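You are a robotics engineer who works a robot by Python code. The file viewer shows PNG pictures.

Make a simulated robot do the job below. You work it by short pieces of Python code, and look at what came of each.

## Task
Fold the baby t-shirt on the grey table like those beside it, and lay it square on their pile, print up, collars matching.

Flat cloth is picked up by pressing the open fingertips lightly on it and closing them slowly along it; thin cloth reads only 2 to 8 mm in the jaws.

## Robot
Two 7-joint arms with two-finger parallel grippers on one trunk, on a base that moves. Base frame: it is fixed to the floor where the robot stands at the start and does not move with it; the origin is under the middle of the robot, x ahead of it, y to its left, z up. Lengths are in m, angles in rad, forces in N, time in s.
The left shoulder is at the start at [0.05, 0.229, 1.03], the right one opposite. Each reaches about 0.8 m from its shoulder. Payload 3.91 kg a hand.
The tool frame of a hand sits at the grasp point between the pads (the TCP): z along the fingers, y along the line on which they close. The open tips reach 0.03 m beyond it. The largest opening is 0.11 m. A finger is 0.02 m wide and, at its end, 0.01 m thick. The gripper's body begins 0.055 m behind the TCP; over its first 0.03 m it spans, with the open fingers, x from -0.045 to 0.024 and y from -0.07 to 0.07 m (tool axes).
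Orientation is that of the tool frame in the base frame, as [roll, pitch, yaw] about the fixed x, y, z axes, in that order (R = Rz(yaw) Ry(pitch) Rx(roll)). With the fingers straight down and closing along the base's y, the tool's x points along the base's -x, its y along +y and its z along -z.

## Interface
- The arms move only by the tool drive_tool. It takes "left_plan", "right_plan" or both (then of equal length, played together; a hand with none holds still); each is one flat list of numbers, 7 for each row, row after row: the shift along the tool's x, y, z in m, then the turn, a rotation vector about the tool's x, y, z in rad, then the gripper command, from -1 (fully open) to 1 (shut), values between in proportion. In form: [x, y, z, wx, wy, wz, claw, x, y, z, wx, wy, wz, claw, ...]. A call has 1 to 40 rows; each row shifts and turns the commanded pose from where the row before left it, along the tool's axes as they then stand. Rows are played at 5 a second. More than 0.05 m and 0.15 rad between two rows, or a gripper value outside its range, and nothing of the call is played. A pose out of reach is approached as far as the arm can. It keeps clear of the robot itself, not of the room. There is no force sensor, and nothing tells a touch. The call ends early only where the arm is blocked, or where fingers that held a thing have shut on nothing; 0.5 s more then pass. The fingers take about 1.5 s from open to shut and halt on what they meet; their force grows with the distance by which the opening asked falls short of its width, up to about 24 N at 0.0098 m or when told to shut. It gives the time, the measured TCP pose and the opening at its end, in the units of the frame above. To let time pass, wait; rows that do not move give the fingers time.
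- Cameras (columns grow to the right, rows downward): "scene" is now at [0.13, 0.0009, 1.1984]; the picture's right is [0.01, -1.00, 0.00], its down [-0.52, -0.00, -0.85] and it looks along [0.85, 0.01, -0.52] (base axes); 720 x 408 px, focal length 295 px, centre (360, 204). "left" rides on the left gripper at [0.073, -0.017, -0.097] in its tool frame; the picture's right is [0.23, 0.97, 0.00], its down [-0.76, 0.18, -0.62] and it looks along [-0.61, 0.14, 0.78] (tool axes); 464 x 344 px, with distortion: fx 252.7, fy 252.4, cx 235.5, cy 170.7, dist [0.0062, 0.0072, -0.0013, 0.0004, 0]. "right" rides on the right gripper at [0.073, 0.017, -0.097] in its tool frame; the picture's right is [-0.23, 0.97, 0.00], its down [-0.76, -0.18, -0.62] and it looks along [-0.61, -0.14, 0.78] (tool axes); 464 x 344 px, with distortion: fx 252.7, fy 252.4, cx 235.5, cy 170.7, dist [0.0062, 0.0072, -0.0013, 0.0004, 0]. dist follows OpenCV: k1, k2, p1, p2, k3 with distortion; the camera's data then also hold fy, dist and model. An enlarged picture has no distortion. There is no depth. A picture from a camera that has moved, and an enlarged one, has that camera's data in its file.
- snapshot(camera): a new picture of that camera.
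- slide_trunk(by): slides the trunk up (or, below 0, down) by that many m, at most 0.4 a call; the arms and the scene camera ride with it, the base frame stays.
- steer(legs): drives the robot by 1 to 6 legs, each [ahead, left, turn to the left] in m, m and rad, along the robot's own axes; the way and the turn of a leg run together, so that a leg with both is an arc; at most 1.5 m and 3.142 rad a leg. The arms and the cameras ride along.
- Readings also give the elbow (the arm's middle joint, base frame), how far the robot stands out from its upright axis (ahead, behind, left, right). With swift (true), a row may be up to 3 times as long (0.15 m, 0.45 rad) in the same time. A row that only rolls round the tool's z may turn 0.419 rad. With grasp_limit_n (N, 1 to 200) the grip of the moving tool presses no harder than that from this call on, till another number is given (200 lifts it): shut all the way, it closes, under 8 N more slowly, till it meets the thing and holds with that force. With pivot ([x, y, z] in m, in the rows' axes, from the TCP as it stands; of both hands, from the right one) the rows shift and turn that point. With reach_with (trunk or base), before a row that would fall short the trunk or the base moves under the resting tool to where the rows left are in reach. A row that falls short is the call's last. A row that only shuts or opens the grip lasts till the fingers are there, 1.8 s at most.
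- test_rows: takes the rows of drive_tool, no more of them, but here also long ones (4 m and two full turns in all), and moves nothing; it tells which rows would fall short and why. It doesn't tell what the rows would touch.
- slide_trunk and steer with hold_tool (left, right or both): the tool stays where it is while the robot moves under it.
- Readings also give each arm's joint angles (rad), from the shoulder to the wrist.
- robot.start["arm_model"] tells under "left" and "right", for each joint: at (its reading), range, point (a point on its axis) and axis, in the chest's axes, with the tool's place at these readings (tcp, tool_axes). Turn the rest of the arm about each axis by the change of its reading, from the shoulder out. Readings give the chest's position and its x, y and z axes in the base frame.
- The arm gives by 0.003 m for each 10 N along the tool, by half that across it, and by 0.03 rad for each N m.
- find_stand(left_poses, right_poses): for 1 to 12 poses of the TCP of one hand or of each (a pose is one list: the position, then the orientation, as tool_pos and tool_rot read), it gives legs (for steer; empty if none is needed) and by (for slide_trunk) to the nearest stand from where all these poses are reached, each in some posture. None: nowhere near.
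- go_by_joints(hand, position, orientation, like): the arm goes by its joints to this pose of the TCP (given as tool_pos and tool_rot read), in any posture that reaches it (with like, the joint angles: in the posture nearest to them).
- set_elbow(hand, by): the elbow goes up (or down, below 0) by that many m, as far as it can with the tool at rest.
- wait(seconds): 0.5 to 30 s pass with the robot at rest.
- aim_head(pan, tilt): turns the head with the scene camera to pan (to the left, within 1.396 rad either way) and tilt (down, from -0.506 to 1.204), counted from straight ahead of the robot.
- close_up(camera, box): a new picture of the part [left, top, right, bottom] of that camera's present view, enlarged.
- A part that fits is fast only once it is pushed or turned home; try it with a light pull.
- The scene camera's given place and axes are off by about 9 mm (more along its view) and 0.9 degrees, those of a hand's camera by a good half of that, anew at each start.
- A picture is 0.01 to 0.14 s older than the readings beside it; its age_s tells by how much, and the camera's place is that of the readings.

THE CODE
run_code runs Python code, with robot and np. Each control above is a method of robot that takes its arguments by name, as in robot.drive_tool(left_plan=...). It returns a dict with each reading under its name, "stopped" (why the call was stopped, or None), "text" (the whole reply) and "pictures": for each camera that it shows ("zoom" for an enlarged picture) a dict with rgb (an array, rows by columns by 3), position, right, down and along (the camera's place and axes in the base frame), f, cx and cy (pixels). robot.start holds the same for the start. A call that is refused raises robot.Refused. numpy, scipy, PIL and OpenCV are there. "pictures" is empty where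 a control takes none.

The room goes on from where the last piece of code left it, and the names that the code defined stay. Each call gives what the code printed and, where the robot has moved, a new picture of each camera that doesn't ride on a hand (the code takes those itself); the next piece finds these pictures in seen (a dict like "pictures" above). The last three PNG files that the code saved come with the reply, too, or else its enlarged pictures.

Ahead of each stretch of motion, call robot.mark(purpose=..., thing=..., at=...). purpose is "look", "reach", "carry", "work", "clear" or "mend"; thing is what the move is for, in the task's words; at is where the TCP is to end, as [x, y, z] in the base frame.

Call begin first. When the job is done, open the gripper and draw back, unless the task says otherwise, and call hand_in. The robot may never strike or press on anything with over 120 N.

Request:
begin()

```text
The code runs in /workdir/runs/start0.
t: 0.0
left_tool_pos: [0.3355, 0.1025, 1.1171]
left_tool_rot: [3.138, 0.003, 3.14]
left_opening: 0.11
left_joint angles: [2.539, 0.536, -1.817, 1.77, 2.419, -1.698, 1.18]
left_elbow: [0.2111, 0.3711, 1.2552]
right_tool_pos: [0.3905, -0.1456, 1.075]
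right_tool_rot: [3.136, 0.003, 3.142]
right_opening: 0.11
right_joint angles: [2.351, 0.646, -1.798, 1.752, -0.922, 1.71, -2.058]
right_elbow: [0.2379, -0.3998, 1.209]
trunk travel left (down, up): [-0.25, 0.253]
robot x, y, heading: [0.0024, -0.0019, -0.002]
stands out: [0.44, 0.3, 0.44, 0.46]
chest position: [-0.0002, -0.0, 1.0298]
chest axes: [[1.0, 0.0, 0.0], [0.0, 1.0, 0.0], [0.0, 0.0, 1.0]]
head pan, tilt: [0.009, 0.552]
at 0 s; pictures: scene
```

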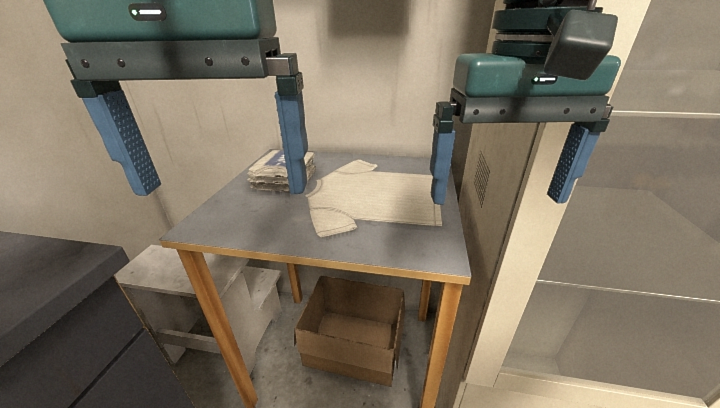

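```python
from PIL import Image
print(robot.start.keys())
print(robot.start['arm_model'])
r=robot.close_up(camera="scene",box=[230,130,470,266])
print(r['text'])
Image.fromarray(r['pictures']['zoom']['rgb']).save('a.png')
r=robot.close_up(camera="scene",box=[230,138,350,206])
Image.fromarray(r['pictures']['zoom']['rgb']).save('b.png')
ims=[]
for c in ['left','right']:
    r=robot.snapshot(camera=c)
    print(r['text']); ims.append(r['pictures'][c]['rgb'])
Image.fromarray(np.hstack(ims)).save('c.png')
print({k:v for k,v in robot.start['pictures']['scene'].items() if k!='rgb'})
```

```text
dict_keys(['stopped', 'text', 't', 'left_tool_pos', 'left_tool_rot', 'left_opening', 'left_joint angles', 'left_elbow', 'right_tool_pos', 'right_tool_rot', 'right_opening', 'right_joint angles', 'right_elbow', 'trunk travel left (down, up)', 'robot x, y, heading', 'stands out', 'chest position', 'chest axes', 'head pan, tilt', 'pictures', 'arm_model'])
{'left': {'at': [2.5398, 0.53651, -1.81759, 1.77011, 2.41955, -1.69733, 1.18037], 'range': [[-1.15192, 2.96706], [-0.40143, 2.56563], [-2.56563, 2.56563], [0.03491, 2.51327], [-2.86234, 2.86234], [-2.00713, 2.00713], [-3.00197, 3.00197]], 'point': [[0.05, 0.1646, 0.0], [0.05, 0.229, 0.0], [0.0953, 0.2765, 0.0659], [0.2105, 0.3708, 0.225], [0.258, 0.2894, 0.2519], [0.3348, 0.102, 0.2774], [0.335, 0.1022, 0.2224]], 'axis': [[0.0, -1.0, 0.0], [-0.8243, 0.0, 0.5662], [-0.4866, -0.5111, -0.7085], [0.7286, 0.21, -0.6519], [-0.3761, 0.9182, -0.1246], [-0.9251, -0.3796, -0.005], [-0.004, -0.0035, 1.0]], 'slides': [False, False, False, False, False, False, False], 'tcp': [0.3355, 0.1027, 0.0874], 'tool_axes': [[-1.0, 0.0011, -0.004], [0.0011, 1.0, 0.0035], [0.004, 0.0035, -1.0]]}, 'right': {'at': [2.35026, 0.64542, -1.79734, 1.75231, -0.92206, 1.71112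, -2.05722], 'range': [[-1.15192, 2.96706], [-0.40143, 2.56563], [-2.56563, 2.56563], [0.03491, 2.51327], [-2.86234, 2.86234], [-2.00713, 2.00713], [-3.00197, 3.00197]], 'point': [[0.05, -0.1646, 0.0], [0.05, -0.229, 0.0], [0.1028, -0.2849, 0.0522], [0.2377, -0.3999, 0.1791], [0.2953, -0.325, 0.2051], [0.3897, -0.1466, 0.2351], [0.3899, -0.1463, 0.1801]], 'axis': [[0.0, -1.0, 0.0], [0.7029, 0.0, -0.7113], [0.5682, -0.6015, 0.5615], [-0.5888, 0.1795, 0.7881], [0.4628, 0.8743, 0.1466], [-0.8838, 0.4678, -0.0002], [0.0034, 0.006, -1.0]], 'slides': [False, False, False, False, False, False, False], 'tcp': [0.3904, -0.1455, 0.0451], 'tool_axes': [[-1.0, 0.0005, -0.0034], [0.0005, 1.0, 0.006], [0.0034, 0.006, -1.0]]}}
3.00 times; it has an f, cx and cy of its own
taken
taken
{'position': array([1.3000e-01, 9.0000e-04, 1.1984e+00]), 'right': array([ 0.0089, -1.    ,  0.    ]), 'down': array([-0.5244, -0.0047, -0.8515]), 'along': array([ 0.8514,  0.0076, -0.5244]), 'f': 295.4, 'cx': 360.0, 'cy': 204.0, 'age_s': 0.029}
at 0 s; pictures: a.png, b.png, c.png
```

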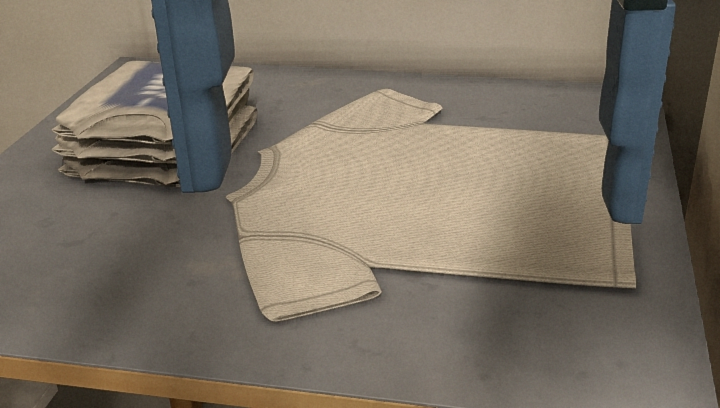

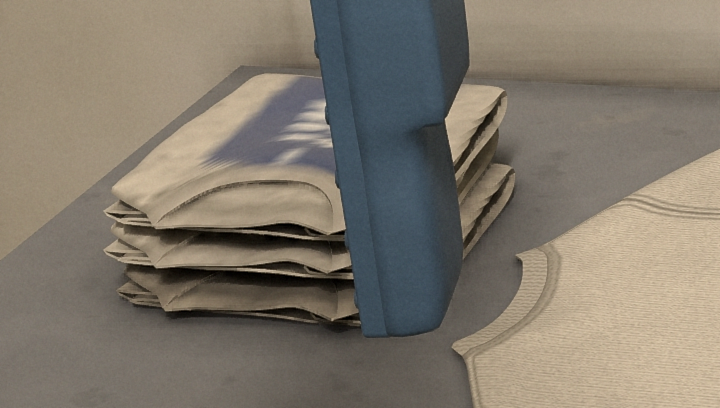

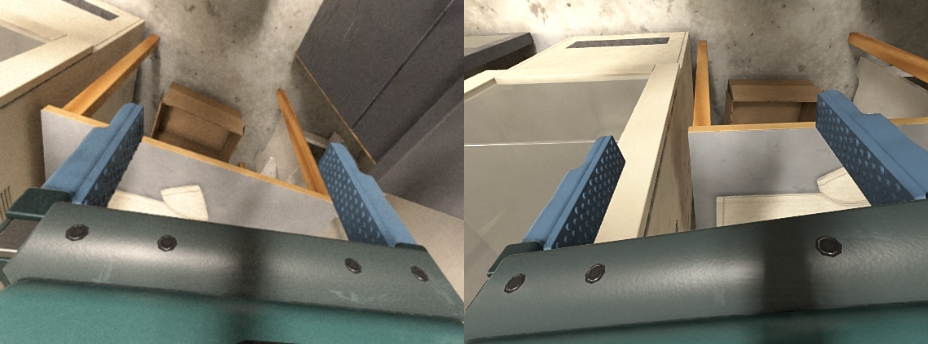

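```python
import cv2
from scipy.spatial.transform import Rotation as Rot
def snap(c): return robot.snapshot(camera=c)['pictures'][c]
def zoom(c,box): return robot.close_up(camera=c,box=box)['pictures']['zoom']
def save(p,n,s=1):
    a=p['rgb'] if isinstance(p,dict) else p
    if s!=1: a=cv2.resize(a,None,fx=s,fy=s,interpolation=cv2.INTER_CUBIC)
    Image.fromarray(a).save(n)
def ray(p,u,v):
    fy=p.get('fy',p['f'])
    if p.get('dist') is not None:
        K=np.array([[p['f'],0,p['cx']],[0,fy,p['cy']],[0,0,1.]])
        x,y=cv2.undistortPoints(np.array([[[u,v]]],float),K,np.array(p['dist'],float))[0,0]
    else: x,y=(u-p['cx'])/p['f'],(v-p['cy'])/fy
    d=np.array(p['along'])+x*np.array(p['right'])+y*np.array(p['down'])
    return np.array(p['position']),d/np.linalg.norm(d)
def onz(p,u,v,z):
    o,d=ray(p,u,v); return o+d*(z-o[2])/d[2]
def tri(*obs):
    A=np.zeros((3,3));b=np.zeros(3);rs=[ray(*o) for o in obs]
    for o,d in rs:
        M=np.eye(3)-np.outer(d,d);A+=M;b+=M@o
    x=np.linalg.solve(A,b)
    return x,[round(float(np.linalg.norm(np.cross(x-o,d))),4) for o,d in rs]
def proj(p,X):
    X=np.atleast_2d(X)-np.array(p['position'])
    c=np.stack([X@np.array(p['right']),X@np.array(p['down']),X@np.array(p['along'])],1)
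    x=c[:,0]/c[:,2];y=c[:,1]/c[:,2]
    if p.get('dist') is not None:
        k1,k2,p1,p2,k3=p['dist'];r2=x*x+y*y;f=1+k1*r2+k2*r2**2+k3*r2**3
        x,y=x*f+2*p1*x*y+p2*(r2+2*x*x),y*f+p1*(r2+2*y*y)+2*p2*x*y
    return np.stack([x*p['f']+p['cx'],y*p.get('fy',p['f'])+p['cy']],1)
np.set_printoptions(precision=4,suppress=True)
S0=snap('scene');L0=snap('left');R0=snap('right')
print({k:v for k,v in L0.items() if k!='rgb'})
save(S0,'a.png',2);save(L0,'b.png',3);save(R0,'c.png',3)
```

```text
{'position': array([0.2623, 0.0855, 1.2141]), 'right': array([-0.226 ,  0.9741,  0.0023]), 'down': array([0.7591, 0.1746, 0.6272]), 'along': array([ 0.6105,  0.1435, -0.7789]), 'f': 252.7, 'cx': 235.5, 'cy': 170.7, 'fy': 252.4, 'dist': array([ 0.0062,  0.0072, -0.0013,  0.0004,  0.    ]), 'model': 'radial', 'age_s': 0.046}
at 0 s; pictures: a.png, b.png, c.png
```

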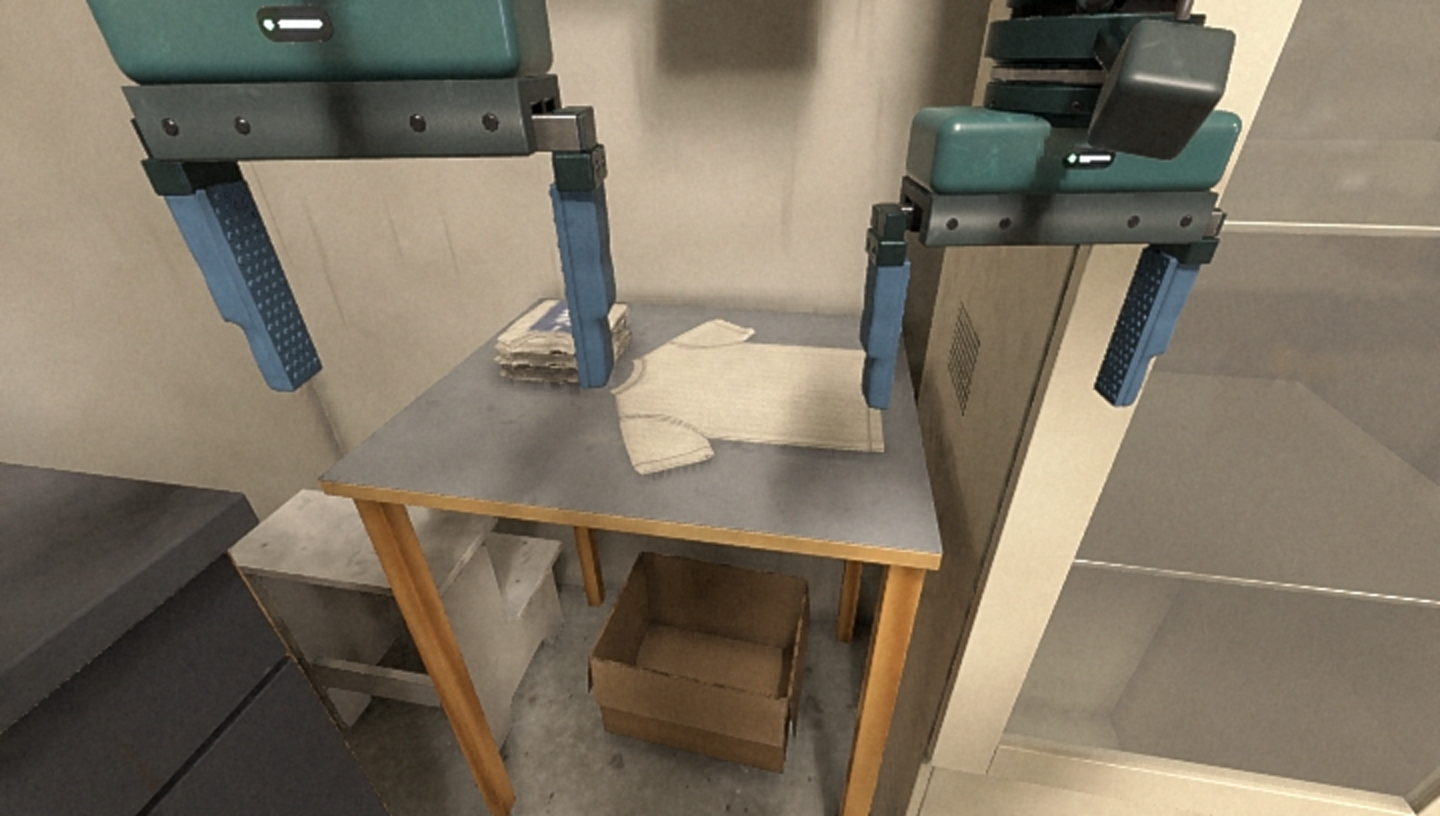

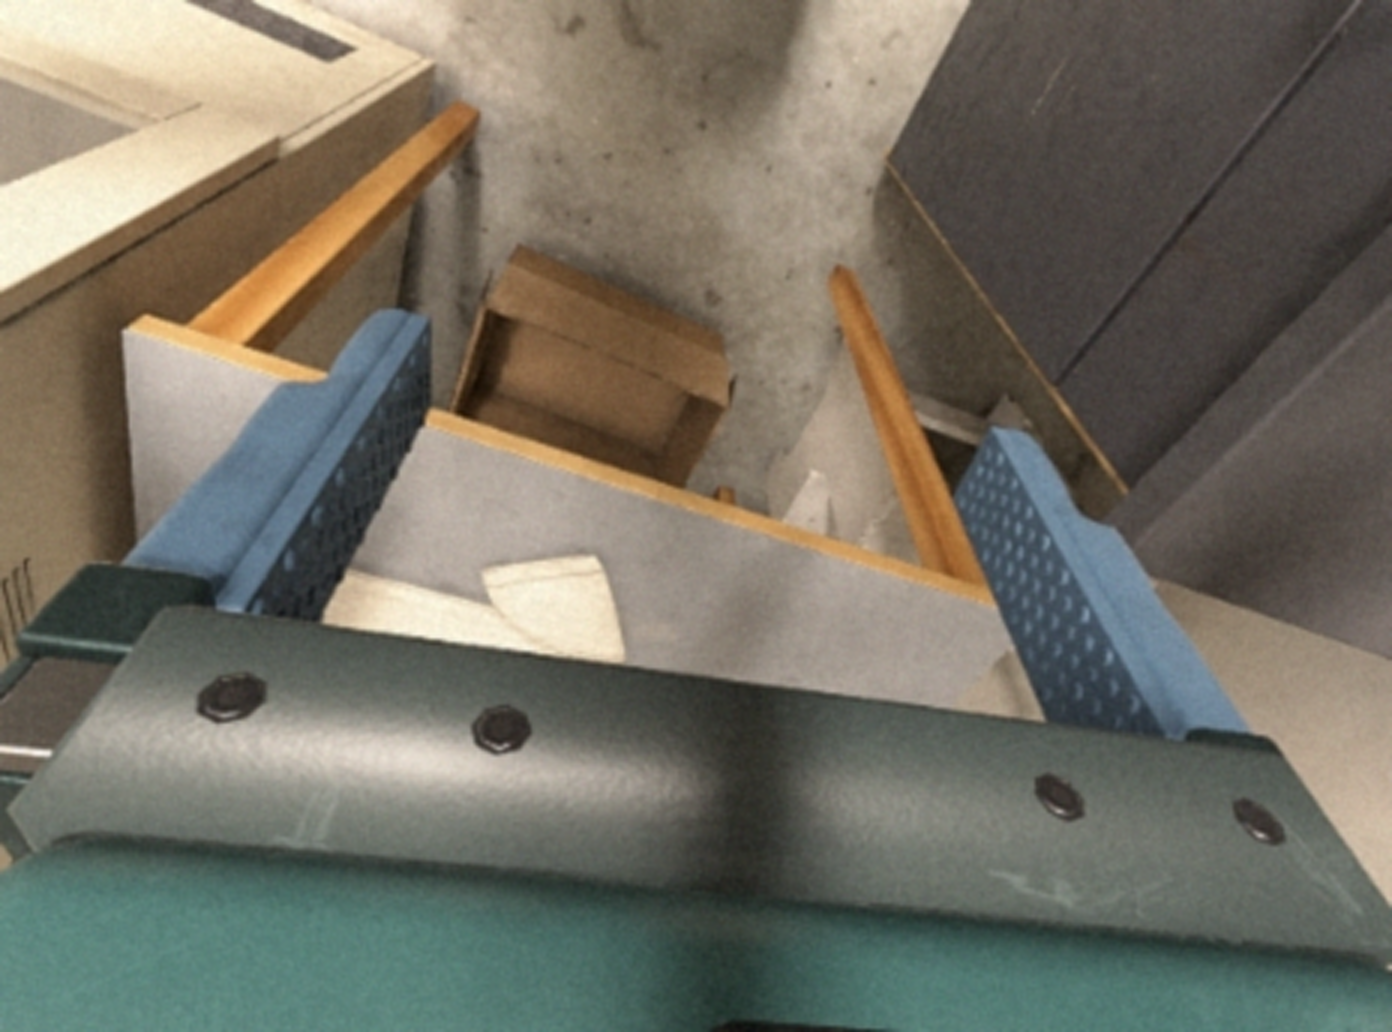

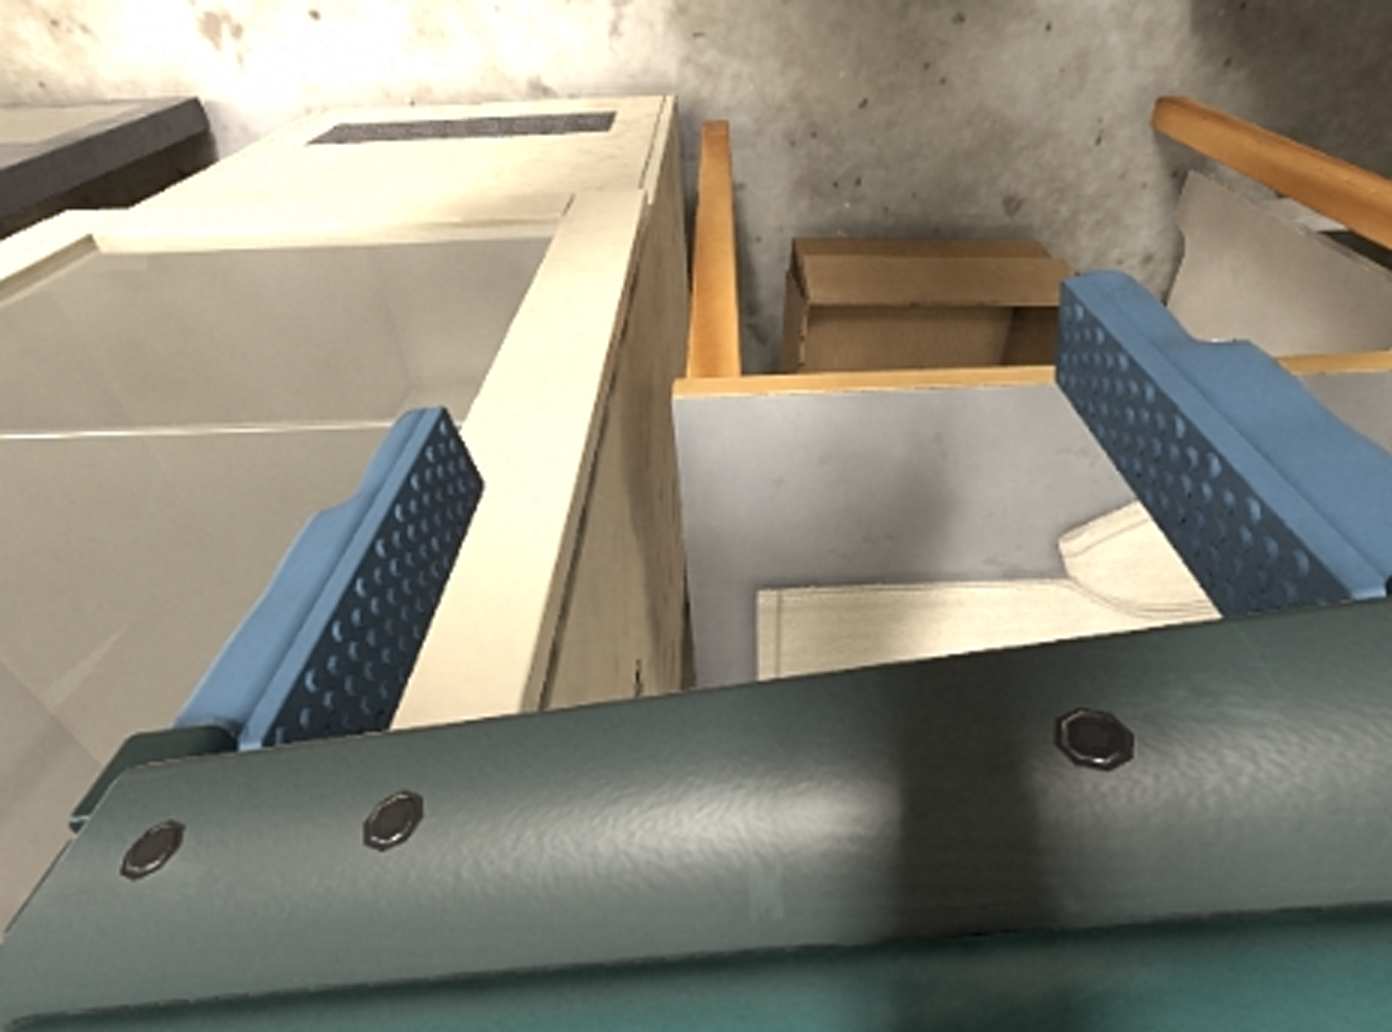

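```python
print('FR',tri((S0,941/2,555/2),(L0,124/3,331/3),(R0,674/3,398/3)))
print('sleeve',tri((S0,714/2,455/2),(L0,483/3,571/3),(R0,1059/3,541/3)))
print('sleeve2',tri((S0,641/2,474/2),(L0,598/3,556/3)))
print('hem',tri((S0,884/2,451/2),(R0,758/3,589/3)))
print('legR floor',onz(L0,465/3,104/3,0),onz(R0,715/3,122/3,0))
print('cab floor',onz(L0,433/3,63/3,0),onz(R0,677/3,97/3,0),onz(R0,310/3,112/3,0))
print('left cab floor',onz(L0,888/3,158/3,0),onz(L0,970/3,0/3,0))
print('left cab top',tri((S0,243/2,493/2),(L0,1150/3,575/3)))
for z in [0.72,0.75,0.78]:
    print(z,[onz(S0,u/2,v/2,z)[:2] for u,v in [(941,555),(320,480),(541,299),(900,318),(884,451),(641,474),(720,320),(612,392),(500,377)]])
```

```text
FR (array([ 0.5219, -0.1944,  0.805 ]), [0.0042, 0.005, 0.0029])
sleeve (array([0.6667, 0.0144, 0.8117]), [0.0051, 0.0009, 0.0047])
sleeve2 (array([0.6576, 0.0942, 0.786 ]), [0.0006, 0.0006])
hem (array([ 0.6609, -0.1735,  0.8183]), [0.0018, 0.0018])
legR floor [ 0.5619 -0.1964  0.    ] [ 0.5544 -0.1634  0.    ]
cab floor [ 0.5206 -0.2409  0.    ] [ 0.5123 -0.2073  0.    ] [ 0.4158 -0.7053  0.    ]
left cab floor [0.4928 0.4195 0.    ] [0.2864 0.4524 0.    ]
left cab top (array([0.5194, 0.4212, 0.8711]), [0.0062, 0.0062])
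0.72 [array([ 0.6006, -0.238 ]), array([0.7251, 0.5219]), array([1.3614, 0.4065]), array([ 1.2621, -0.3583]), array([ 0.7955, -0.2197]), array([0.7413, 0.1096]), array([1.2485, 0.0109]), array([0.9544, 0.1827]), array([1.0032, 0.3801])]
0.75 [array([ 0.5711, -0.223 ]), array([0.6878, 0.4892]), array([1.2842, 0.3811]), array([ 1.1911, -0.3358]), array([ 0.7538, -0.2058]), array([0.703 , 0.1028]), array([1.1784, 0.0103]), array([0.9027, 0.1713]), array([0.9484, 0.3563])]
0.78 [array([ 0.5416, -0.208 ]), array([0.6505, 0.4565]), array([1.207 , 0.3557]), array([ 1.1201, -0.3133]), array([ 0.712, -0.192]), array([0.6646, 0.096 ]), array([1.1082, 0.0096]), array([0.851 , 0.1599]), array([0.8937, 0.3325])]
at 0 s; pictures: none, as the robot has not moved
```

```python
Z0=zoom('scene',[230,130,470,266])
z=0.805
for n,(u,v) in dict(hemN=(636,288),pitN=(372,266),cuffNi=(382,292),cuffNo=(270,321),shN=(239,236),neckN=(227,198),neckF=(258,152),shF=(313,122),cuffFo=(387,89),cuffFi=(442,107),pitF=(424,123),sideF=(606,136),BL=(123,57)).items():
    print(n,onz(Z0,u,v,z))
Z1=zoom('scene',[230,138,350,206])
for n,(u,v) in dict(botNL=(120,295),botR=(515,175)).items(): print(n,onz(Z1,u,v,0.812))
for zz in [0.85,0.865]:
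  for n,(u,v) in dict(NL=(110,200),FL=(255,74),FR=(507,90),c1=(155,232),c2=(335,235)).items(): print(zz,n,onz(Z1,u,v,zz))
save(zoom('scene',[240,145,300,200]),'a.png')
save(zoom('scene',[280,145,340,200]),'b.png')
for P in ([1.0,0.05,0.83],[0.95,0.05,0.83],[0.9,0.05,0.83]):
    r=robot.find_stand(left_poses=[P+[np.pi,0,np.pi]],right_poses=[[0.9,-0.17,0.83,np.pi,0,np.pi]])
    print(r['text'])
```

```text
hemN [ 0.6753 -0.18    0.805 ]
pitN [0.7029 0.0201 0.805 ]
cuffNi [0.6685 0.0117 0.805 ]
cuffNo [0.6327 0.0914 0.805 ]
shN [0.7456 0.131  0.805 ]
neckN [0.808  0.1513 0.805 ]
neckF [0.8972 0.136  0.805 ]
shF [0.9657 0.0882 0.805 ]
cuffFo [1.0526 0.0125 0.805 ]
cuffFi [ 1.0044 -0.0471  0.805 ]
pitF [ 0.9643 -0.0268  0.805 ]
sideF [ 0.9355 -0.209   0.805 ]
BL [1.1477 0.334  0.805 ]
botNL [0.8429 0.3097 0.812 ]
botR [0.9758 0.1466 0.812 ]
0.85 NL [0.8637 0.3137 0.85  ]
0.85 FL [1.0197 0.2881 0.85  ]
0.85 FR [0.9984 0.1509 0.85  ]
0.85 c1 [0.8312 0.2829 0.85  ]
0.85 c2 [0.8289 0.2029 0.85  ]
0.865 NL [0.8321 0.3002 0.865 ]
0.865 FL [0.9814 0.2757 0.865 ]
0.865 FR [0.961  0.1444 0.865 ]
0.865 c1 [0.801  0.2708 0.865 ]
0.865 c2 [0.7988 0.1942 0.865 ]
legs: None
by: None
legs: None
by: None
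legs: None
by: None
at 0 s; pictures: scene, a.png, b.png
```

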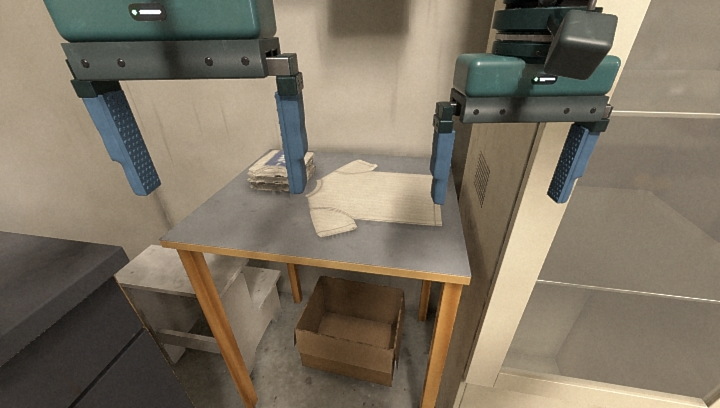

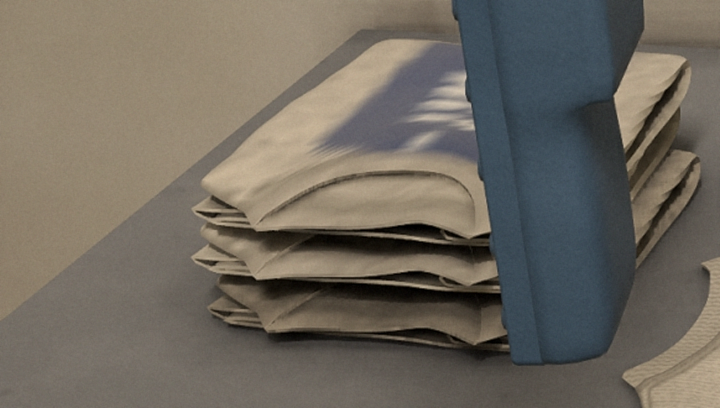

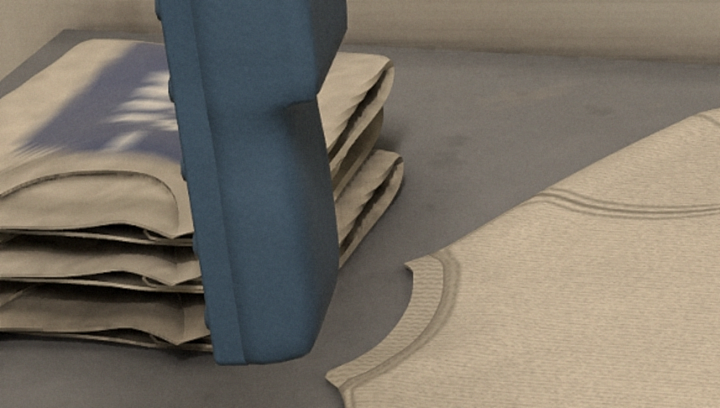

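```python
for P in ([0.95,0.05,0.83],[0.85,0.05,0.83],[0.75,0.05,0.83],[0.65,0.05,0.83]):
  for pit in (0,-0.5,0.5):
    r=robot.find_stand(left_poses=[P+[np.pi,pit,np.pi]])
    print(P,pit,r['text'].replace('\n',' '))
robot.mark(purpose="look",thing="floor in front of the grey table",at=[0.3355,0.1025,1.1171])
r=robot.aim_head(pan=0.0,tilt=1.1)
print(r['text'])
S1=snap('scene');save(S1,'a.png',2)
```

```text
[0.95, 0.05, 0.83] 0 legs: [[0.3, 0.075, 0.0], [0.0, 0.0, -1.047]] by: 0.0
[0.95, 0.05, 0.83] -0.5 legs: [[0.3, 0.075, 0.0], [0.0, 0.0, -1.047]] by: 0.0
[0.95, 0.05, 0.83] 0.5 legs: [[0.225, -0.075, 0.0], [0.0, 0.0, -0.524]] by: 0.0
[0.85, 0.05, 0.83] 0 legs: [[0.225, 0.0, 0.0], [0.0, 0.0, -0.524]] by: 0.0
[0.85, 0.05, 0.83] -0.5 legs: [[0.225, 0.0, 0.0], [0.0, 0.0, -1.047]] by: 0.0
[0.85, 0.05, 0.83] 0.5 legs: [[0.225, -0.075, 0.0]] by: 0.0
[0.75, 0.05, 0.83] 0 legs: [[0.225, -0.075, 0.0]] by: 0.0
[0.75, 0.05, 0.83] -0.5 legs: [[0.225, 0.0, 0.0], [0.0, 0.0, -0.524]] by: 0.0
[0.75, 0.05, 0.83] 0.5 legs: [[0.15, -0.075, 0.0]] by: 0.0
[0.65, 0.05, 0.83] 0 legs: [[0.15, 0.0, 0.0]] by: 0.0
[0.65, 0.05, 0.83] -0.5 legs: [[0.225, -0.075, 0.0]] by: 0.0
[0.65, 0.05, 0.83] 0.5 legs: [[0.075, 0.0, 0.0]] by: 0.0
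t: 1.4
left_tool_pos: [0.3355, 0.1025, 1.1171]
left_tool_rot: [3.138, 0.003, 3.14]
left_opening: 0.11
left_joint angles: [2.539, 0.536, -1.817, 1.77, 2.419, -1.698, 1.18]
left_elbow: [0.2111, 0.3711, 1.2552]
right_tool_pos: [0.3905, -0.1456, 1.075]
right_tool_rot: [3.136, 0.003, 3.142]
right_opening: 0.11
right_joint angles: [2.351, 0.646, -1.798, 1.752, -0.922, 1.71, -2.058]
right_elbow: [0.2379, -0.3998, 1.209]
trunk travel left (down, up): [-0.25, 0.253]
robot x, y, heading: [0.0024, -0.0019, -0.002]
stands out: [0.44, 0.3, 0.44, 0.46]
chest position: [-0.0002, -0.0, 1.0298]
chest axes: [[1.0, 0.0, 0.0], [0.0, 1.0, 0.0], [0.0, 0.0, 1.0]]
head pan, tilt: [-0.002, 1.1]
at 1 s; pictures: scene, a.png
```

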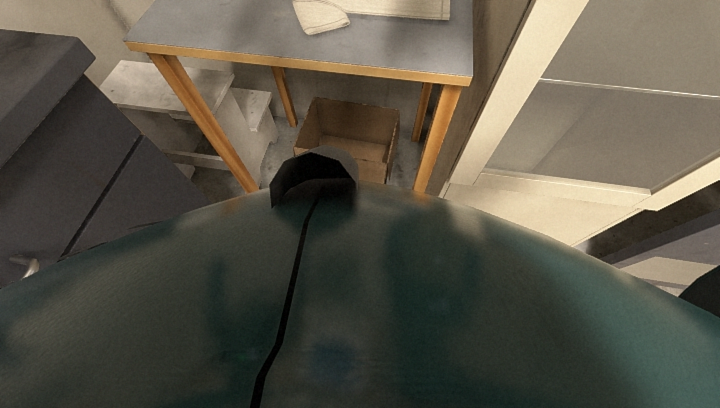

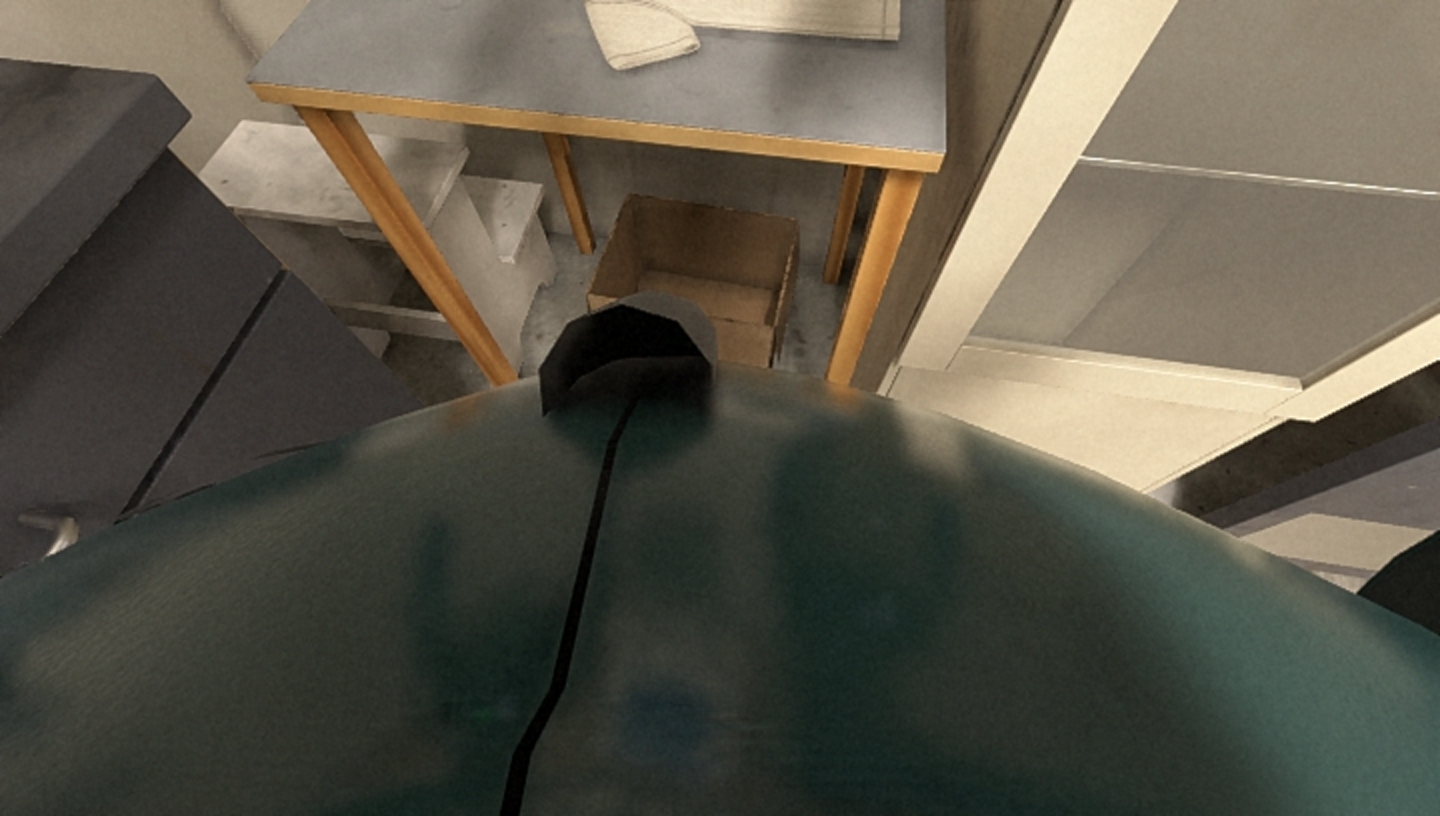

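```python
from scipy.optimize import least_squares, minimize
print({k:v for k,v in S1.items() if k!='rgb'})
def vline(obs):
    # vertical line: intersect horizontal bearings
    A=[];b=[]
    for p,u,v in obs:
        o,d=ray(p,u,v);n=np.array([-d[1],d[0]]);n/=np.linalg.norm(n);A.append(n);b.append(n@o[:2])
    x=np.linalg.lstsq(np.array(A),np.array(b),rcond=None)[0]
    return x,np.array(A)@x-np.array(b)
print('door front-left edge',vline([(S0,1095/2,245/2),(S0,935/2,760/2),(L0,0,290/3),(L0,275/3,137/3),(R0,520/3,712/3),(R0,640/3,190/3)]))
print('body front-left edge',vline([(S0,1078/2,247/2),(S0,915/2,790/2),(L0,0,325/3),(L0,275/3,160/3),(R0,545/3,705/3),(R0,655/3,200/3)]))
print('FL',onz(S0,160,240,0.803),onz(S1,247/2,81/2,0.803),'FR',onz(S0,470.5,277.5,0.803),onz(S1,945/2,153/2,0.803))
print('BL',onz(Z0,123,57,0.803),'right edge',onz(Z0,720,385,0.803),onz(Z0,682,205,0.803))
for zz in (0.85,0.9): print('leftcab',zz,onz(S0,243/2,493/2,zz),onz(S1,155/2,75/2,zz),onz(S1,0,215/2,zz),onz(L0,1150/3,575/3,zz))
print('box',onz(L0,520/3,247/3,0.2),onz(R0,795/3,240/3,0.0),onz(S0,605/2,733/2,0),onz(S0,783/2,772/2,0))
print('leg L',onz(L0,840/3,266/3,0),onz(R0,1165/3,100/3,0))
AM=robot.start['arm_model']
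def fk(hand,q):
    m=AM[hand];R=np.eye(3);t=np.zeros(3);pts=[]
    for i in range(7):
        p=np.array(m['point'][i]);a=np.array(m['axis'][i]);a=a/np.linalg.norm(a)
        pts.append(R@p+t)
        Ri=Rot.from_rotvec(a*(q[i]-m['at'][i])).as_matrix()
        t=R@(p-Ri@p)+t;R=R@Ri
    return R@np.array(m['tcp'])+t,R@np.array(m['tool_axes']).T,np.array(pts)
for h in ('left','right'):
    print(fk(h,np.zeros(7)))
save(zoom('scene',[430,0,720,260]),'a.png')
```

```text
{'position': array([ 0.0983, -0.0001,  1.1508]), 'right': array([-0.0013, -1.    ,  0.    ]), 'down': array([-0.8907,  0.0011, -0.4546]), 'along': array([ 0.4546, -0.0006, -0.8907]), 'f': 295.4, 'cx': 360.0, 'cy': 204.0, 'age_s': 0.03}
door front-left edge (array([ 0.4958, -0.2302]), array([-0.0021,  0.0094, -0.0014, -0.0002, -0.0012, -0.0045]))
body front-left edge (array([ 0.5066, -0.2243]), array([-0.0003,  0.0107, -0.0018, -0.0015,  0.0017, -0.0091]))
FL [0.6219 0.4315 0.803 ] [0.6146 0.4349 0.803 ] FR [ 0.5189 -0.1965  0.803 ] [ 0.5182 -0.1914  0.803 ]
BL [1.1528 0.3357 0.803 ] right edge [ 0.5702 -0.2114  0.803 ] [ 0.8027 -0.2496  0.803 ]
leftcab 0.85 [0.544  0.4395 0.85  ] [0.5524 0.4527 0.85  ] [0.4011 0.4934 0.85  ] [0.5343 0.4499 0.85  ]
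leftcab 0.9 [0.4846 0.3765 0.9   ] [0.4769 0.3774 0.9   ] [0.3508 0.4114 0.9   ] [0.497  0.3998 0.9   ]
box [ 0.6696 -0.0736  0.2   ] [ 0.7423 -0.08    0.    ] [0.8074 0.2419 0.    ] [ 0.7346 -0.1155  0.    ]
leg L [0.6638 0.4046 0.    ] [0.6724 0.444  0.    ]
(array([ 0.0499,  0.229 , -0.8001]), array([[-1.    , -0.    , -0.0001],
       [-0.0001,  1.    ,  0.    ],
       [ 0.0001,  0.    , -1.    ]]), array([[ 0.05  ,  0.1646,  0.    ],
       [ 0.05  ,  0.229 ,  0.    ],
       [ 0.05  ,  0.229 , -0.093 ],
       [ 0.0699,  0.2289, -0.31  ],
       [ 0.0499,  0.2289, -0.4059],
       [ 0.05  ,  0.229 , -0.6101],
       [ 0.05  ,  0.229 , -0.6651]]))
(array([ 0.0501, -0.229 , -0.8   ]), array([[-1.    ,  0.0001,  0.    ],
       [ 0.0001,  1.    , -0.    ],
       [-0.    , -0.    , -1.    ]]), array([[ 0.05  , -0.1646,  0.    ],
       [ 0.05  , -0.229 ,  0.    ],
       [ 0.05  , -0.229 , -0.0929],
       [ 0.07  , -0.2289, -0.31  ],
       [ 0.0501, -0.2289, -0.406 ],
       [ 0.0501, -0.229 , -0.61  ],
       [ 0.0501, -0.2289, -0.665 ]]))
at 1 s; pictures: a.png
```

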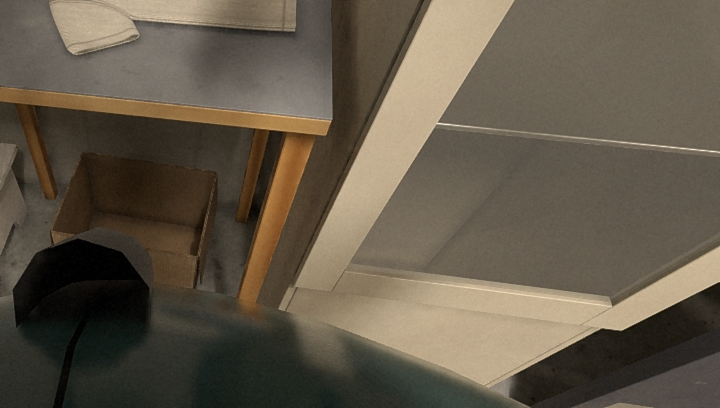

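```python
TH=-0.16;O=np.array([0.519,-0.195,0.0]);ZT=0.803
RT=Rot.from_euler('z',TH).as_matrix()
def W(u,v,z): return O+RT@np.array([u,v,z])
def T(p): return RT.T@(np.array(p)-O)
LO=np.array(AM['left']['range'])[:,0];HI=np.array(AM['left']['range'])[:,1]
def rv(a,t):
    K=np.array([[0,-a[2],a[1]],[a[2],0,-a[0]],[-a[1],a[0],0]]);return np.eye(3)+np.sin(t)*K+(1-np.cos(t))*K@K
_M={h:(np.array(AM[h]['point']),np.array([np.array(a)/np.linalg.norm(a) for a in AM[h]['axis']]),np.array(AM[h]['at']),np.array(AM[h]['tcp']),Rot.from_matrix(np.array(AM[h]['tool_axes']).T).as_matrix()) for h in AM}
def fk(hand,q,jac=False):
    P,A,q0,tc,Rt=_M[hand];R=np.eye(3);t=np.zeros(3);pts=[];ax=[]
    for i in range(7):
        pts.append(R@P[i]+t);ax.append(R@A[i])
        Ri=rv(A[i],q[i]-q0[i]);t=R@(P[i]-Ri@P[i])+t;R=R@Ri
    p=R@tc+t;pts=np.array(pts);ax=np.array(ax)
    if jac: return p,R@Rt,pts,np.vstack([np.cross(ax,p-pts).T,ax.T])
    return p,R@Rt,pts
def ik(hand,p,R,q,n=60):
    q=np.array(q,float)
    for _ in range(n):
        pp,RR,pts,J=fk(hand,q,True)
        e=np.r_[p-pp,0.3*Rot.from_matrix(R@RR.T).as_rotvec()];J=J*np.array([1,1,1,.3,.3,.3])[:,None]
        if np.linalg.norm(e)<2e-4: return q,True
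        dq=J.T@np.linalg.solve(J@J.T+2e-4*np.eye(6),e);m=np.abs(dq).max()
        q=np.clip(q+dq*min(1,0.4/m),LO+0.03,HI-0.03)
    return q,False
# tool orientation in table frame: yaw = direction of tool x (camera side); lean about u (wrist to +v); pitch: fingers point to +u
def ori(yaw,lean=0,pitch=0):
    return Rot.from_euler('y',-np.radians(pitch)).as_matrix()@Rot.from_euler('x',-np.radians(lean)).as_matrix()@Rot.from_euler('xyz',[np.pi,0,np.radians(yaw)]).as_matrix()
print(ori(90,30),ori(180,0,30))
def cab(p): # distance to tall cabinet (table frame)
    du=np.maximum(-0.025-p[...,0],0);dv=np.maximum(p[...,1]+0.03,0);return np.hypot(du,dv)
def clear(pts):
    s=np.linspace(0,1,12)[:,None]
    return min((cab(pts[1]+s*(pts[3]-pts[1]))-0.06).min(),(cab(pts[3]+s*(pts[5]-pts[3]))-(0.065-0.015*s[:,0])).min())
def manifold(hand,p,R,q):
    q,ok=ik(hand,p,R,q,150)
    if not ok: return []
    out=[q]
    for sg in (1,-1):
        qq=q.copy();prev=None
        for _ in range(60):
            J=fk(hand,qq,True)[3];n=np.linalg.svd(J)[2][-1]
            if prev is None: n=n*sg
            elif n@prev<0: n=-n
            prev=n;qn=qq+0.12*n
            if (qn<LO+0.04).any() or (qn>HI-0.04).any(): break
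            qq,ok=ik(hand,p,R,qn,8)
            if not ok: break
            out.append(qq)
    return out
def best(hand,base,zc,p,R,verbose=False):
    Rb=Rot.from_euler('z',np.radians(base[2])).as_matrix();c=np.array([base[0],base[1],zc])
    qs=manifold(hand,Rb.T@(np.array(p)-c),Rb.T@R,AM[hand]['at'])
    if not qs: return None
    res=[(clear(fk(hand,q)[2]@Rb.T+c),q,(fk(hand,q)[2]@Rb.T+c)[3]) for q in qs]
    res.sort(key=lambda x:-x[0])
    return res
for base in [(-0.3,0.27,0),(-0.3,0.27,-15),(-0.36,0.27,0)]:
  for zc in (0.95,1.05,1.15):
    for lean in (15,30):
        o=[]
        for p in [(0.16,0.068,0.83),(0.26,0.09,0.83),(0.02,0.09,0.86)]:
            r=best('right',base,zc,p,ori(90,lean))
            o.append('none' if r is None else '%.3f/%.3f el%s'%(r[0][0],r[-1][0],np.round(r[0][2],2)))
        print(base,zc,lean,o)
```

```text
[[ 0.     1.     0.   ]
 [ 0.866 -0.    -0.5  ]
 [-0.5    0.    -0.866]] [[-0.866  0.     0.5  ]
 [ 0.     1.     0.   ]
 [-0.5    0.    -0.866]]
(-0.3, 0.27, 0) 0.95 15 ['-0.064/-0.065 el[-0.03 -0.09  1.12]', '-0.042/-0.065 el[ 0.01 -0.01  1.11]', '0.004/-0.065 el[-0.12 -0.06  1.22]']
(-0.3, 0.27, 0) 0.95 30 ['-0.051/-0.065 el[-0.02 -0.02  1.15]', '0.001/-0.065 el[0.02 0.04 1.1 ]', '0.031/-0.065 el[-0.11  0.01  1.23]']
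(-0.3, 0.27, 0) 1.05 15 ['-0.065/-0.065 el[ 0.01 -0.09  1.17]', '-0.038/-0.065 el[ 0.04 -0.    1.16]', '-0.054/-0.065 el[-0.04 -0.06  1.26]']
(-0.3, 0.27, 0) 1.05 30 ['-0.052/-0.065 el[ 0.02 -0.02  1.19]', '-0.003/-0.065 el[0.05 0.03 1.14]', '-0.010/-0.065 el[-0.03  0.02  1.27]']
(-0.3, 0.27, 0) 1.15 15 ['-0.064/-0.065 el[-0.03 -0.12  1.  ]', '-0.026/-0.065 el[0.06 0.01 1.19]', '-0.060/-0.065 el[-0.04 -0.15  1.02]']
(-0.3, 0.27, 0) 1.15 30 ['-0.049/-0.065 el[ 0.05 -0.01  1.21]', '0.011/-0.047 el[0.06 0.05 1.17]', '-0.035/-0.065 el[ 0.04 -0.    1.26]']
(-0.3, 0.27, -15) 0.95 15 ['-0.016/-0.064 el[-0.08 -0.01  1.15]', '0.009/-0.036 el[-0.02  0.04  1.06]', '0.068/-0.050 el[-0.18  0.03  1.23]']
(-0.3, 0.27, -15) 0.95 30 ['0.007/-0.065 el[-0.07  0.03  1.14]', '0.042/0.003 el[-0.02  0.08  1.04]', '0.125/-0.047 el[-0.19  0.1   1.23]']
(-0.3, 0.27, -15) 1.05 15 ['-0.044/-0.064 el[-0.04 -0.02  1.19]', '0.007/-0.039 el[-0.01  0.04  1.11]', '0.023/-0.052 el[-0.11  0.01  1.28]']
(-0.3, 0.27, -15) 1.05 30 ['-0.014/-0.065 el[-0.03  0.02  1.18]', '0.037/0.004 el[-0.    0.07  1.08]', '0.078/-0.062 el[-0.11  0.09  1.28]']
(-0.3, 0.27, -15) 1.15 15 ['-0.046/-0.065 el[-0.08 -0.05  0.96]', '0.014/-0.013 el[-0.    0.05  1.13]', '-0.036/-0.061 el[-0.09 -0.14  1.02]']
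(-0.3, 0.27, -15) 1.15 30 ['-0.018/-0.065 el[-0.    0.02  1.2 ]', 'none', '0.001/-0.065 el[-0.03  0.04  1.28]']
(-0.36, 0.27, 0) 0.95 15 ['-0.046/-0.064 el[-0.07 -0.04  1.13]', '-0.001/-0.036 el[-0.02  0.03  1.06]', '0.014/-0.049 el[-0.15 -0.06  1.19]']
(-0.36, 0.27, 0) 0.95 30 ['-0.019/-0.064 el[-0.06  0.    1.13]', '0.032/0.001 el[-0.01  0.07  1.04]', '0.041/-0.049 el[-0.13 -0.    1.2 ]']
(-0.36, 0.27, 0) 1.05 15 ['-0.056/-0.064 el[-0.04 -0.04  1.18]', '-0.000/-0.040 el[-0.02  0.03  0.95]', '-0.019/-0.051 el[-0.09 -0.06  1.24]']
(-0.36, 0.27, 0) 1.05 30 ['-0.036/-0.065 el[-0.02 -0.    1.17]', '0.035/0.003 el[-0.    0.07  1.08]', '-0.007/-0.060 el[-0.07  0.    1.25]']
(-0.36, 0.27, 0) 1.15 15 ['-0.045/-0.065 el[-0.08 -0.05  0.96]', '0.014/-0.015 el[0.   0.05 1.14]', '-0.031/-0.061 el[-0.1  -0.14  1.01]']
(-0.36, 0.27, 0) 1.15 30 ['-0.032/-0.065 el[-0.    0.    1.19]', '0.062/0.049 el[-0.01  0.1   1.09]', '-0.041/-0.065 el[-0.02 -0.01  1.25]']
at 1 s; pictures: none, as the robot has not moved
```

```python
ST={}
def upd(r):
    for k,v in r.items():
        if k not in('pictures','text'): ST[k]=v
    return r
upd(r)
def pose(h): return np.array(ST[h+'_tool_pos'],float),Rot.from_euler('xyz',ST[h+'_tool_rot']).as_matrix()
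def tpose(h):
    p,R=pose(h);return T(p),RT.T@R
GR={'left':0.11,'right':0.11}
def g2c(g): return float(np.clip(1-g/0.055,-1,1))
def slerp(R0,R1,s): return R0@Rot.from_rotvec(s*Rot.from_matrix(R0.T@R1).as_rotvec()).as_matrix()
def ease(n):
    t=np.arange(1,n+1)/n;return 0.5*t+0.5*(0.5-0.5*np.cos(np.pi*t))
def seg(a,b,n,e=True):
    # a,b=(p,R,g) in table frame
    ss=ease(n) if e else np.arange(1,n+1)/n
    return [(np.array(a[0])+s*(np.array(b[0])-np.array(a[0])),slerp(a[1],b[1],s),a[2]+s*(b[2]-a[2])) for s in ss]
def cur(h): p,R=tpose(h);return (p,R,GR[h])
def rows(start,path):
    p,R=start[0],start[1];out=[]
    for p1,R1,g in path:
        out+=list(R.T@(np.array(p1)-p))+list(Rot.from_matrix(R.T@R1).as_rotvec())+[g2c(g)];p,R=np.array(p1),R1
    return [float(x) for x in out]
def base_T():
    x,y,h=ST['robot x, y, heading'];return T([x,y,0])[:2],np.degrees(h-TH)
def show():
    print('t',ST['t'],'stopped',ST['stopped'],'base',base_T(),'chest z',ST['chest position'][2])
    for h in('left','right'):
        p,R=tpose(h);print(h,p,'z',R[:,2],'y',R[:,1],'open',ST[h+'_opening'],'elbow',T(ST[h+'_elbow']),'q',np.array(ST[h+'_joint angles']))
    print('right arm clearance',clear(armpts('right')))
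def chestT(): return T(ST['chest position']),RT.T@np.array(ST['chest axes']).T
def armpts(h,q=None):
    c,Rc=chestT();return fk(h,ST[h+'_joint angles'] if q is None else q)[2]@Rc.T+c
CMD={}
def drive(L=None,R=None,starts=None,test=False,**kw):
    a={}
    for h,P in(('left',L),('right',R)):
        if P is not None: a[h+'_plan']=rows((starts or {}).get(h) or cur(h),P)
    if test: return robot.test_rows(**a)['text']
    r=upd(robot.drive_tool(**a,**kw))
    for h,P in(('left',L),('right',R)):
        if P is not None: GR[h]=P[-1][2];CMD[h]=P[-1]
    if r['stopped']: print(r['text'])
    return r
def sim(h,path,base=None,q=None):
    c,Rc=chestT()
    if base is not None: c=np.array([base[0],base[1],c[2]]);Rc=Rot.from_euler('z',np.radians(base[2])).as_matrix()
    q=np.array(ST[h+'_joint angles']) if q is None else q;out=[]
    for p,R,g in path:
        q,ok=ik(h,Rc.T@(p-c),Rc.T@R,q);pts=fk(h,q)[2]@Rc.T+c;out.append((ok,clear(pts),pts[3],q))
    return out
B1=(-0.40,0.26,-10)
b0,h0=base_T()
def at_stand(p,R,B): # table pose that, after driving to stand B, becomes (p,R)
    b0,h0=base_T();D=Rot.from_euler('z',np.radians(h0-B[2])).as_matrix()
    return D@(np.array(p)-np.array([B[0],B[1],0]))+np.array([b0[0],b0[1],0]),D@R
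pr=at_stand((0.07,0.11,0.97),ori(90,30),B1);pl=at_stand((0.04,0.33,0.99),ori(90,15),B1)
print(W(*pr[0]),W(*pl[0]))
PR=seg(cur('right'),(*pr,0.04),15);PL=seg(cur('left'),(*pl,0.045),15)
print(drive(PL,PR,test=True))
for h,P in(('left',PL),('right',PR)):
    s=sim(h,P);print(h,s[-1])
    if h=='right':
        s2=sim(h,seg((np.array((0.07,0.11,0.97)),ori(90,30),0),(np.array((0.17,0.07,0.83)),ori(90,30),0),6),B1,s[-1][3])
        for x in s2: print(x)
robot.mark(purpose="look",thing="room beside the grey table",at=list(ST['left_tool_pos']))
upd(robot.aim_head(pan=0.9,tilt=0.35))
```

```text
Traceback (most recent call last):
  File "code8", line 7, in <module>
    upd(r)
    ~~~^^^
  File "code8", line 4, in upd
    for k,v in r.items():
               ^^^^^^^
AttributeError: 'list' object has no attribute 'items'
at 1 s; pictures: none, as the robot has not moved
```

```python
upd(robot.start)
def pose(h): return np.array(ST[h+'_tool_pos'],float),Rot.from_euler('xyz',ST[h+'_tool_rot']).as_matrix()
def tpose(h):
    p,R=pose(h);return T(p),RT.T@R
GR={'left':0.11,'right':0.11}
def g2c(g): return float(np.clip(1-g/0.055,-1,1))
def slerp(R0,R1,s): return R0@Rot.from_rotvec(s*Rot.from_matrix(R0.T@R1).as_rotvec()).as_matrix()
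def ease(n):
    t=np.arange(1,n+1)/n;return 0.5*t+0.5*(0.5-0.5*np.cos(np.pi*t))
def seg(a,b,n,e=True):
    ss=ease(n) if e else np.arange(1,n+1)/n
    return [(np.array(a[0])+s*(np.array(b[0])-np.array(a[0])),slerp(a[1],b[1],s),a[2]+s*(b[2]-a[2])) for s in ss]
def cur(h): p,R=tpose(h);return (p,R,GR[h])
def rows(start,path):
    p,R=start[0],start[1];out=[]
    for p1,R1,g in path:
        out+=list(R.T@(np.array(p1)-p))+list(Rot.from_matrix(R.T@R1).as_rotvec())+[g2c(g)];p,R=np.array(p1),R1
    return [float(x) for x in out]
def base_T():
    x,y,h=ST['robot x, y, heading'];return T([x,y,0])[:2],np.degrees(h-TH)
def show():
    print('t',ST['t'],'stopped',ST['stopped'],'base',base_T(),'chest z',ST['chest position'][2],'out',ST['stands out'])
    for h in('left','right'):
        p,R=tpose(h);print(h,p,'z',R[:,2],'y',R[:,1],'open',ST[h+'_opening'],'elbow',T(ST[h+'_elbow']),'q',np.array(ST[h+'_joint angles']))
    print('right arm clearance',clear(armpts('right')))
def chestT(): return T(ST['chest position']),RT.T@np.array(ST['chest axes']).T
def armpts(h,q=None):
    c,Rc=chestT();return fk(h,ST[h+'_joint angles'] if q is None else q)[2]@Rc.T+c
CMD={}
def drive(L=None,R=None,starts=None,test=False,**kw):
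    a={}
    for h,P in(('left',L),('right',R)):
        if P is not None: a[h+'_plan']=rows((starts or {}).get(h) or cur(h),P)
    if test: return robot.test_rows(**a)['text']
    r=upd(robot.drive_tool(**a,**kw))
    for h,P in(('left',L),('right',R)):
        if P is not None: GR[h]=P[-1][2];CMD[h]=P[-1]
    if r['stopped']: print(r['text'])
    return r
def sim(h,path,base=None,q=None):
    c,Rc=chestT()
    if base is not None: c=np.array([base[0],base[1],c[2]]);Rc=Rot.from_euler('z',np.radians(base[2])).as_matrix()
    q=np.array(ST[h+'_joint angles']) if q is None else q;out=[]
    for p,R,g in path:
        q,ok=ik(h,Rc.T@(p-c),Rc.T@R,q);pts=fk(h,q)[2]@Rc.T+c;out.append((ok,round(float(clear(pts)),3),pts[3],q))
    return out
B1=(-0.40,0.26,-10)
def at_stand(p,R,B):
    b0,h0=base_T();D=Rot.from_euler('z',np.radians(h0-B[2])).as_matrix()
    return D@(np.array(p)-np.array([B[0],B[1],0]))+np.array([b0[0],b0[1],0]),D@R
pr=at_stand((0.07,0.11,0.97),ori(90,30),B1);pl=at_stand((0.04,0.33,0.99),ori(90,15),B1)
print(W(*pr[0]),W(*pl[0]))
PR=seg(cur('right'),(*pr,0.04),15);PL=seg(cur('left'),(*pl,0.045),15)
print(drive(PL,PR,test=True))
for h,P in(('left',PL),('right',PR)):
    s=sim(h,P);print(h,s[-1])
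    if h=='right':
        s2=sim(h,seg((np.array((0.07,0.11,0.97)),ori(90,30),0),(np.array((0.17,0.07,0.83)),ori(90,30),0),6),B1,s[-1][3])
        for x in s2: print(x)
robot.mark(purpose="look",thing="room beside the grey table",at=list(ST['left_tool_pos']))
upd(robot.aim_head(pan=0.9,tilt=0.35));
```

```text
[ 0.4912 -0.069   0.97  ] [0.4238 0.1426 0.99  ]
every row is in reach
left (True, 0.368, array([-0.3643,  0.5851,  1.1326]), array([ 2.0519,  0.8134, -1.7047,  1.8701,  2.0365, -1.4356, -0.3432]))
right (True, 0.1, array([-0.2145, -0.0467,  1.2129]), array([ 2.2414, -0.0194, -2.2084,  1.3229, -1.0718,  1.6429, -0.7305]))
(True, 0.037, array([-0.1327,  0.0071,  1.2021]), array([ 2.2008, -0.0338, -2.2266,  1.2922, -1.0913,  1.6197, -0.7383]))
(True, 0.03, array([-0.1212,  0.0098,  1.1839]), array([ 2.1339, -0.0504, -2.2586,  1.229 , -1.1232,  1.5872, -0.7642]))
(True, 0.023, array([-0.1086,  0.0144,  1.1597]), array([ 2.0489, -0.0738, -2.2945,  1.1351, -1.1574,  1.5532, -0.8029]))
(True, 0.019, array([-0.0973,  0.0209,  1.1324]), array([ 1.9561, -0.1021, -2.3275,  1.0166, -1.1873,  1.5252, -0.8529]))
(True, 0.019, array([-0.0894,  0.0284,  1.1062]), array([ 1.8695, -0.1318, -2.3529,  0.8915, -1.209 ,  1.5074, -0.9071]))
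(True, 0.022, array([-0.0852,  0.0351,  1.0863]), array([ 1.8046, -0.1567, -2.3689,  0.7883, -1.2221,  1.4995, -0.9528]))
at 3 s; pictures: scene
```

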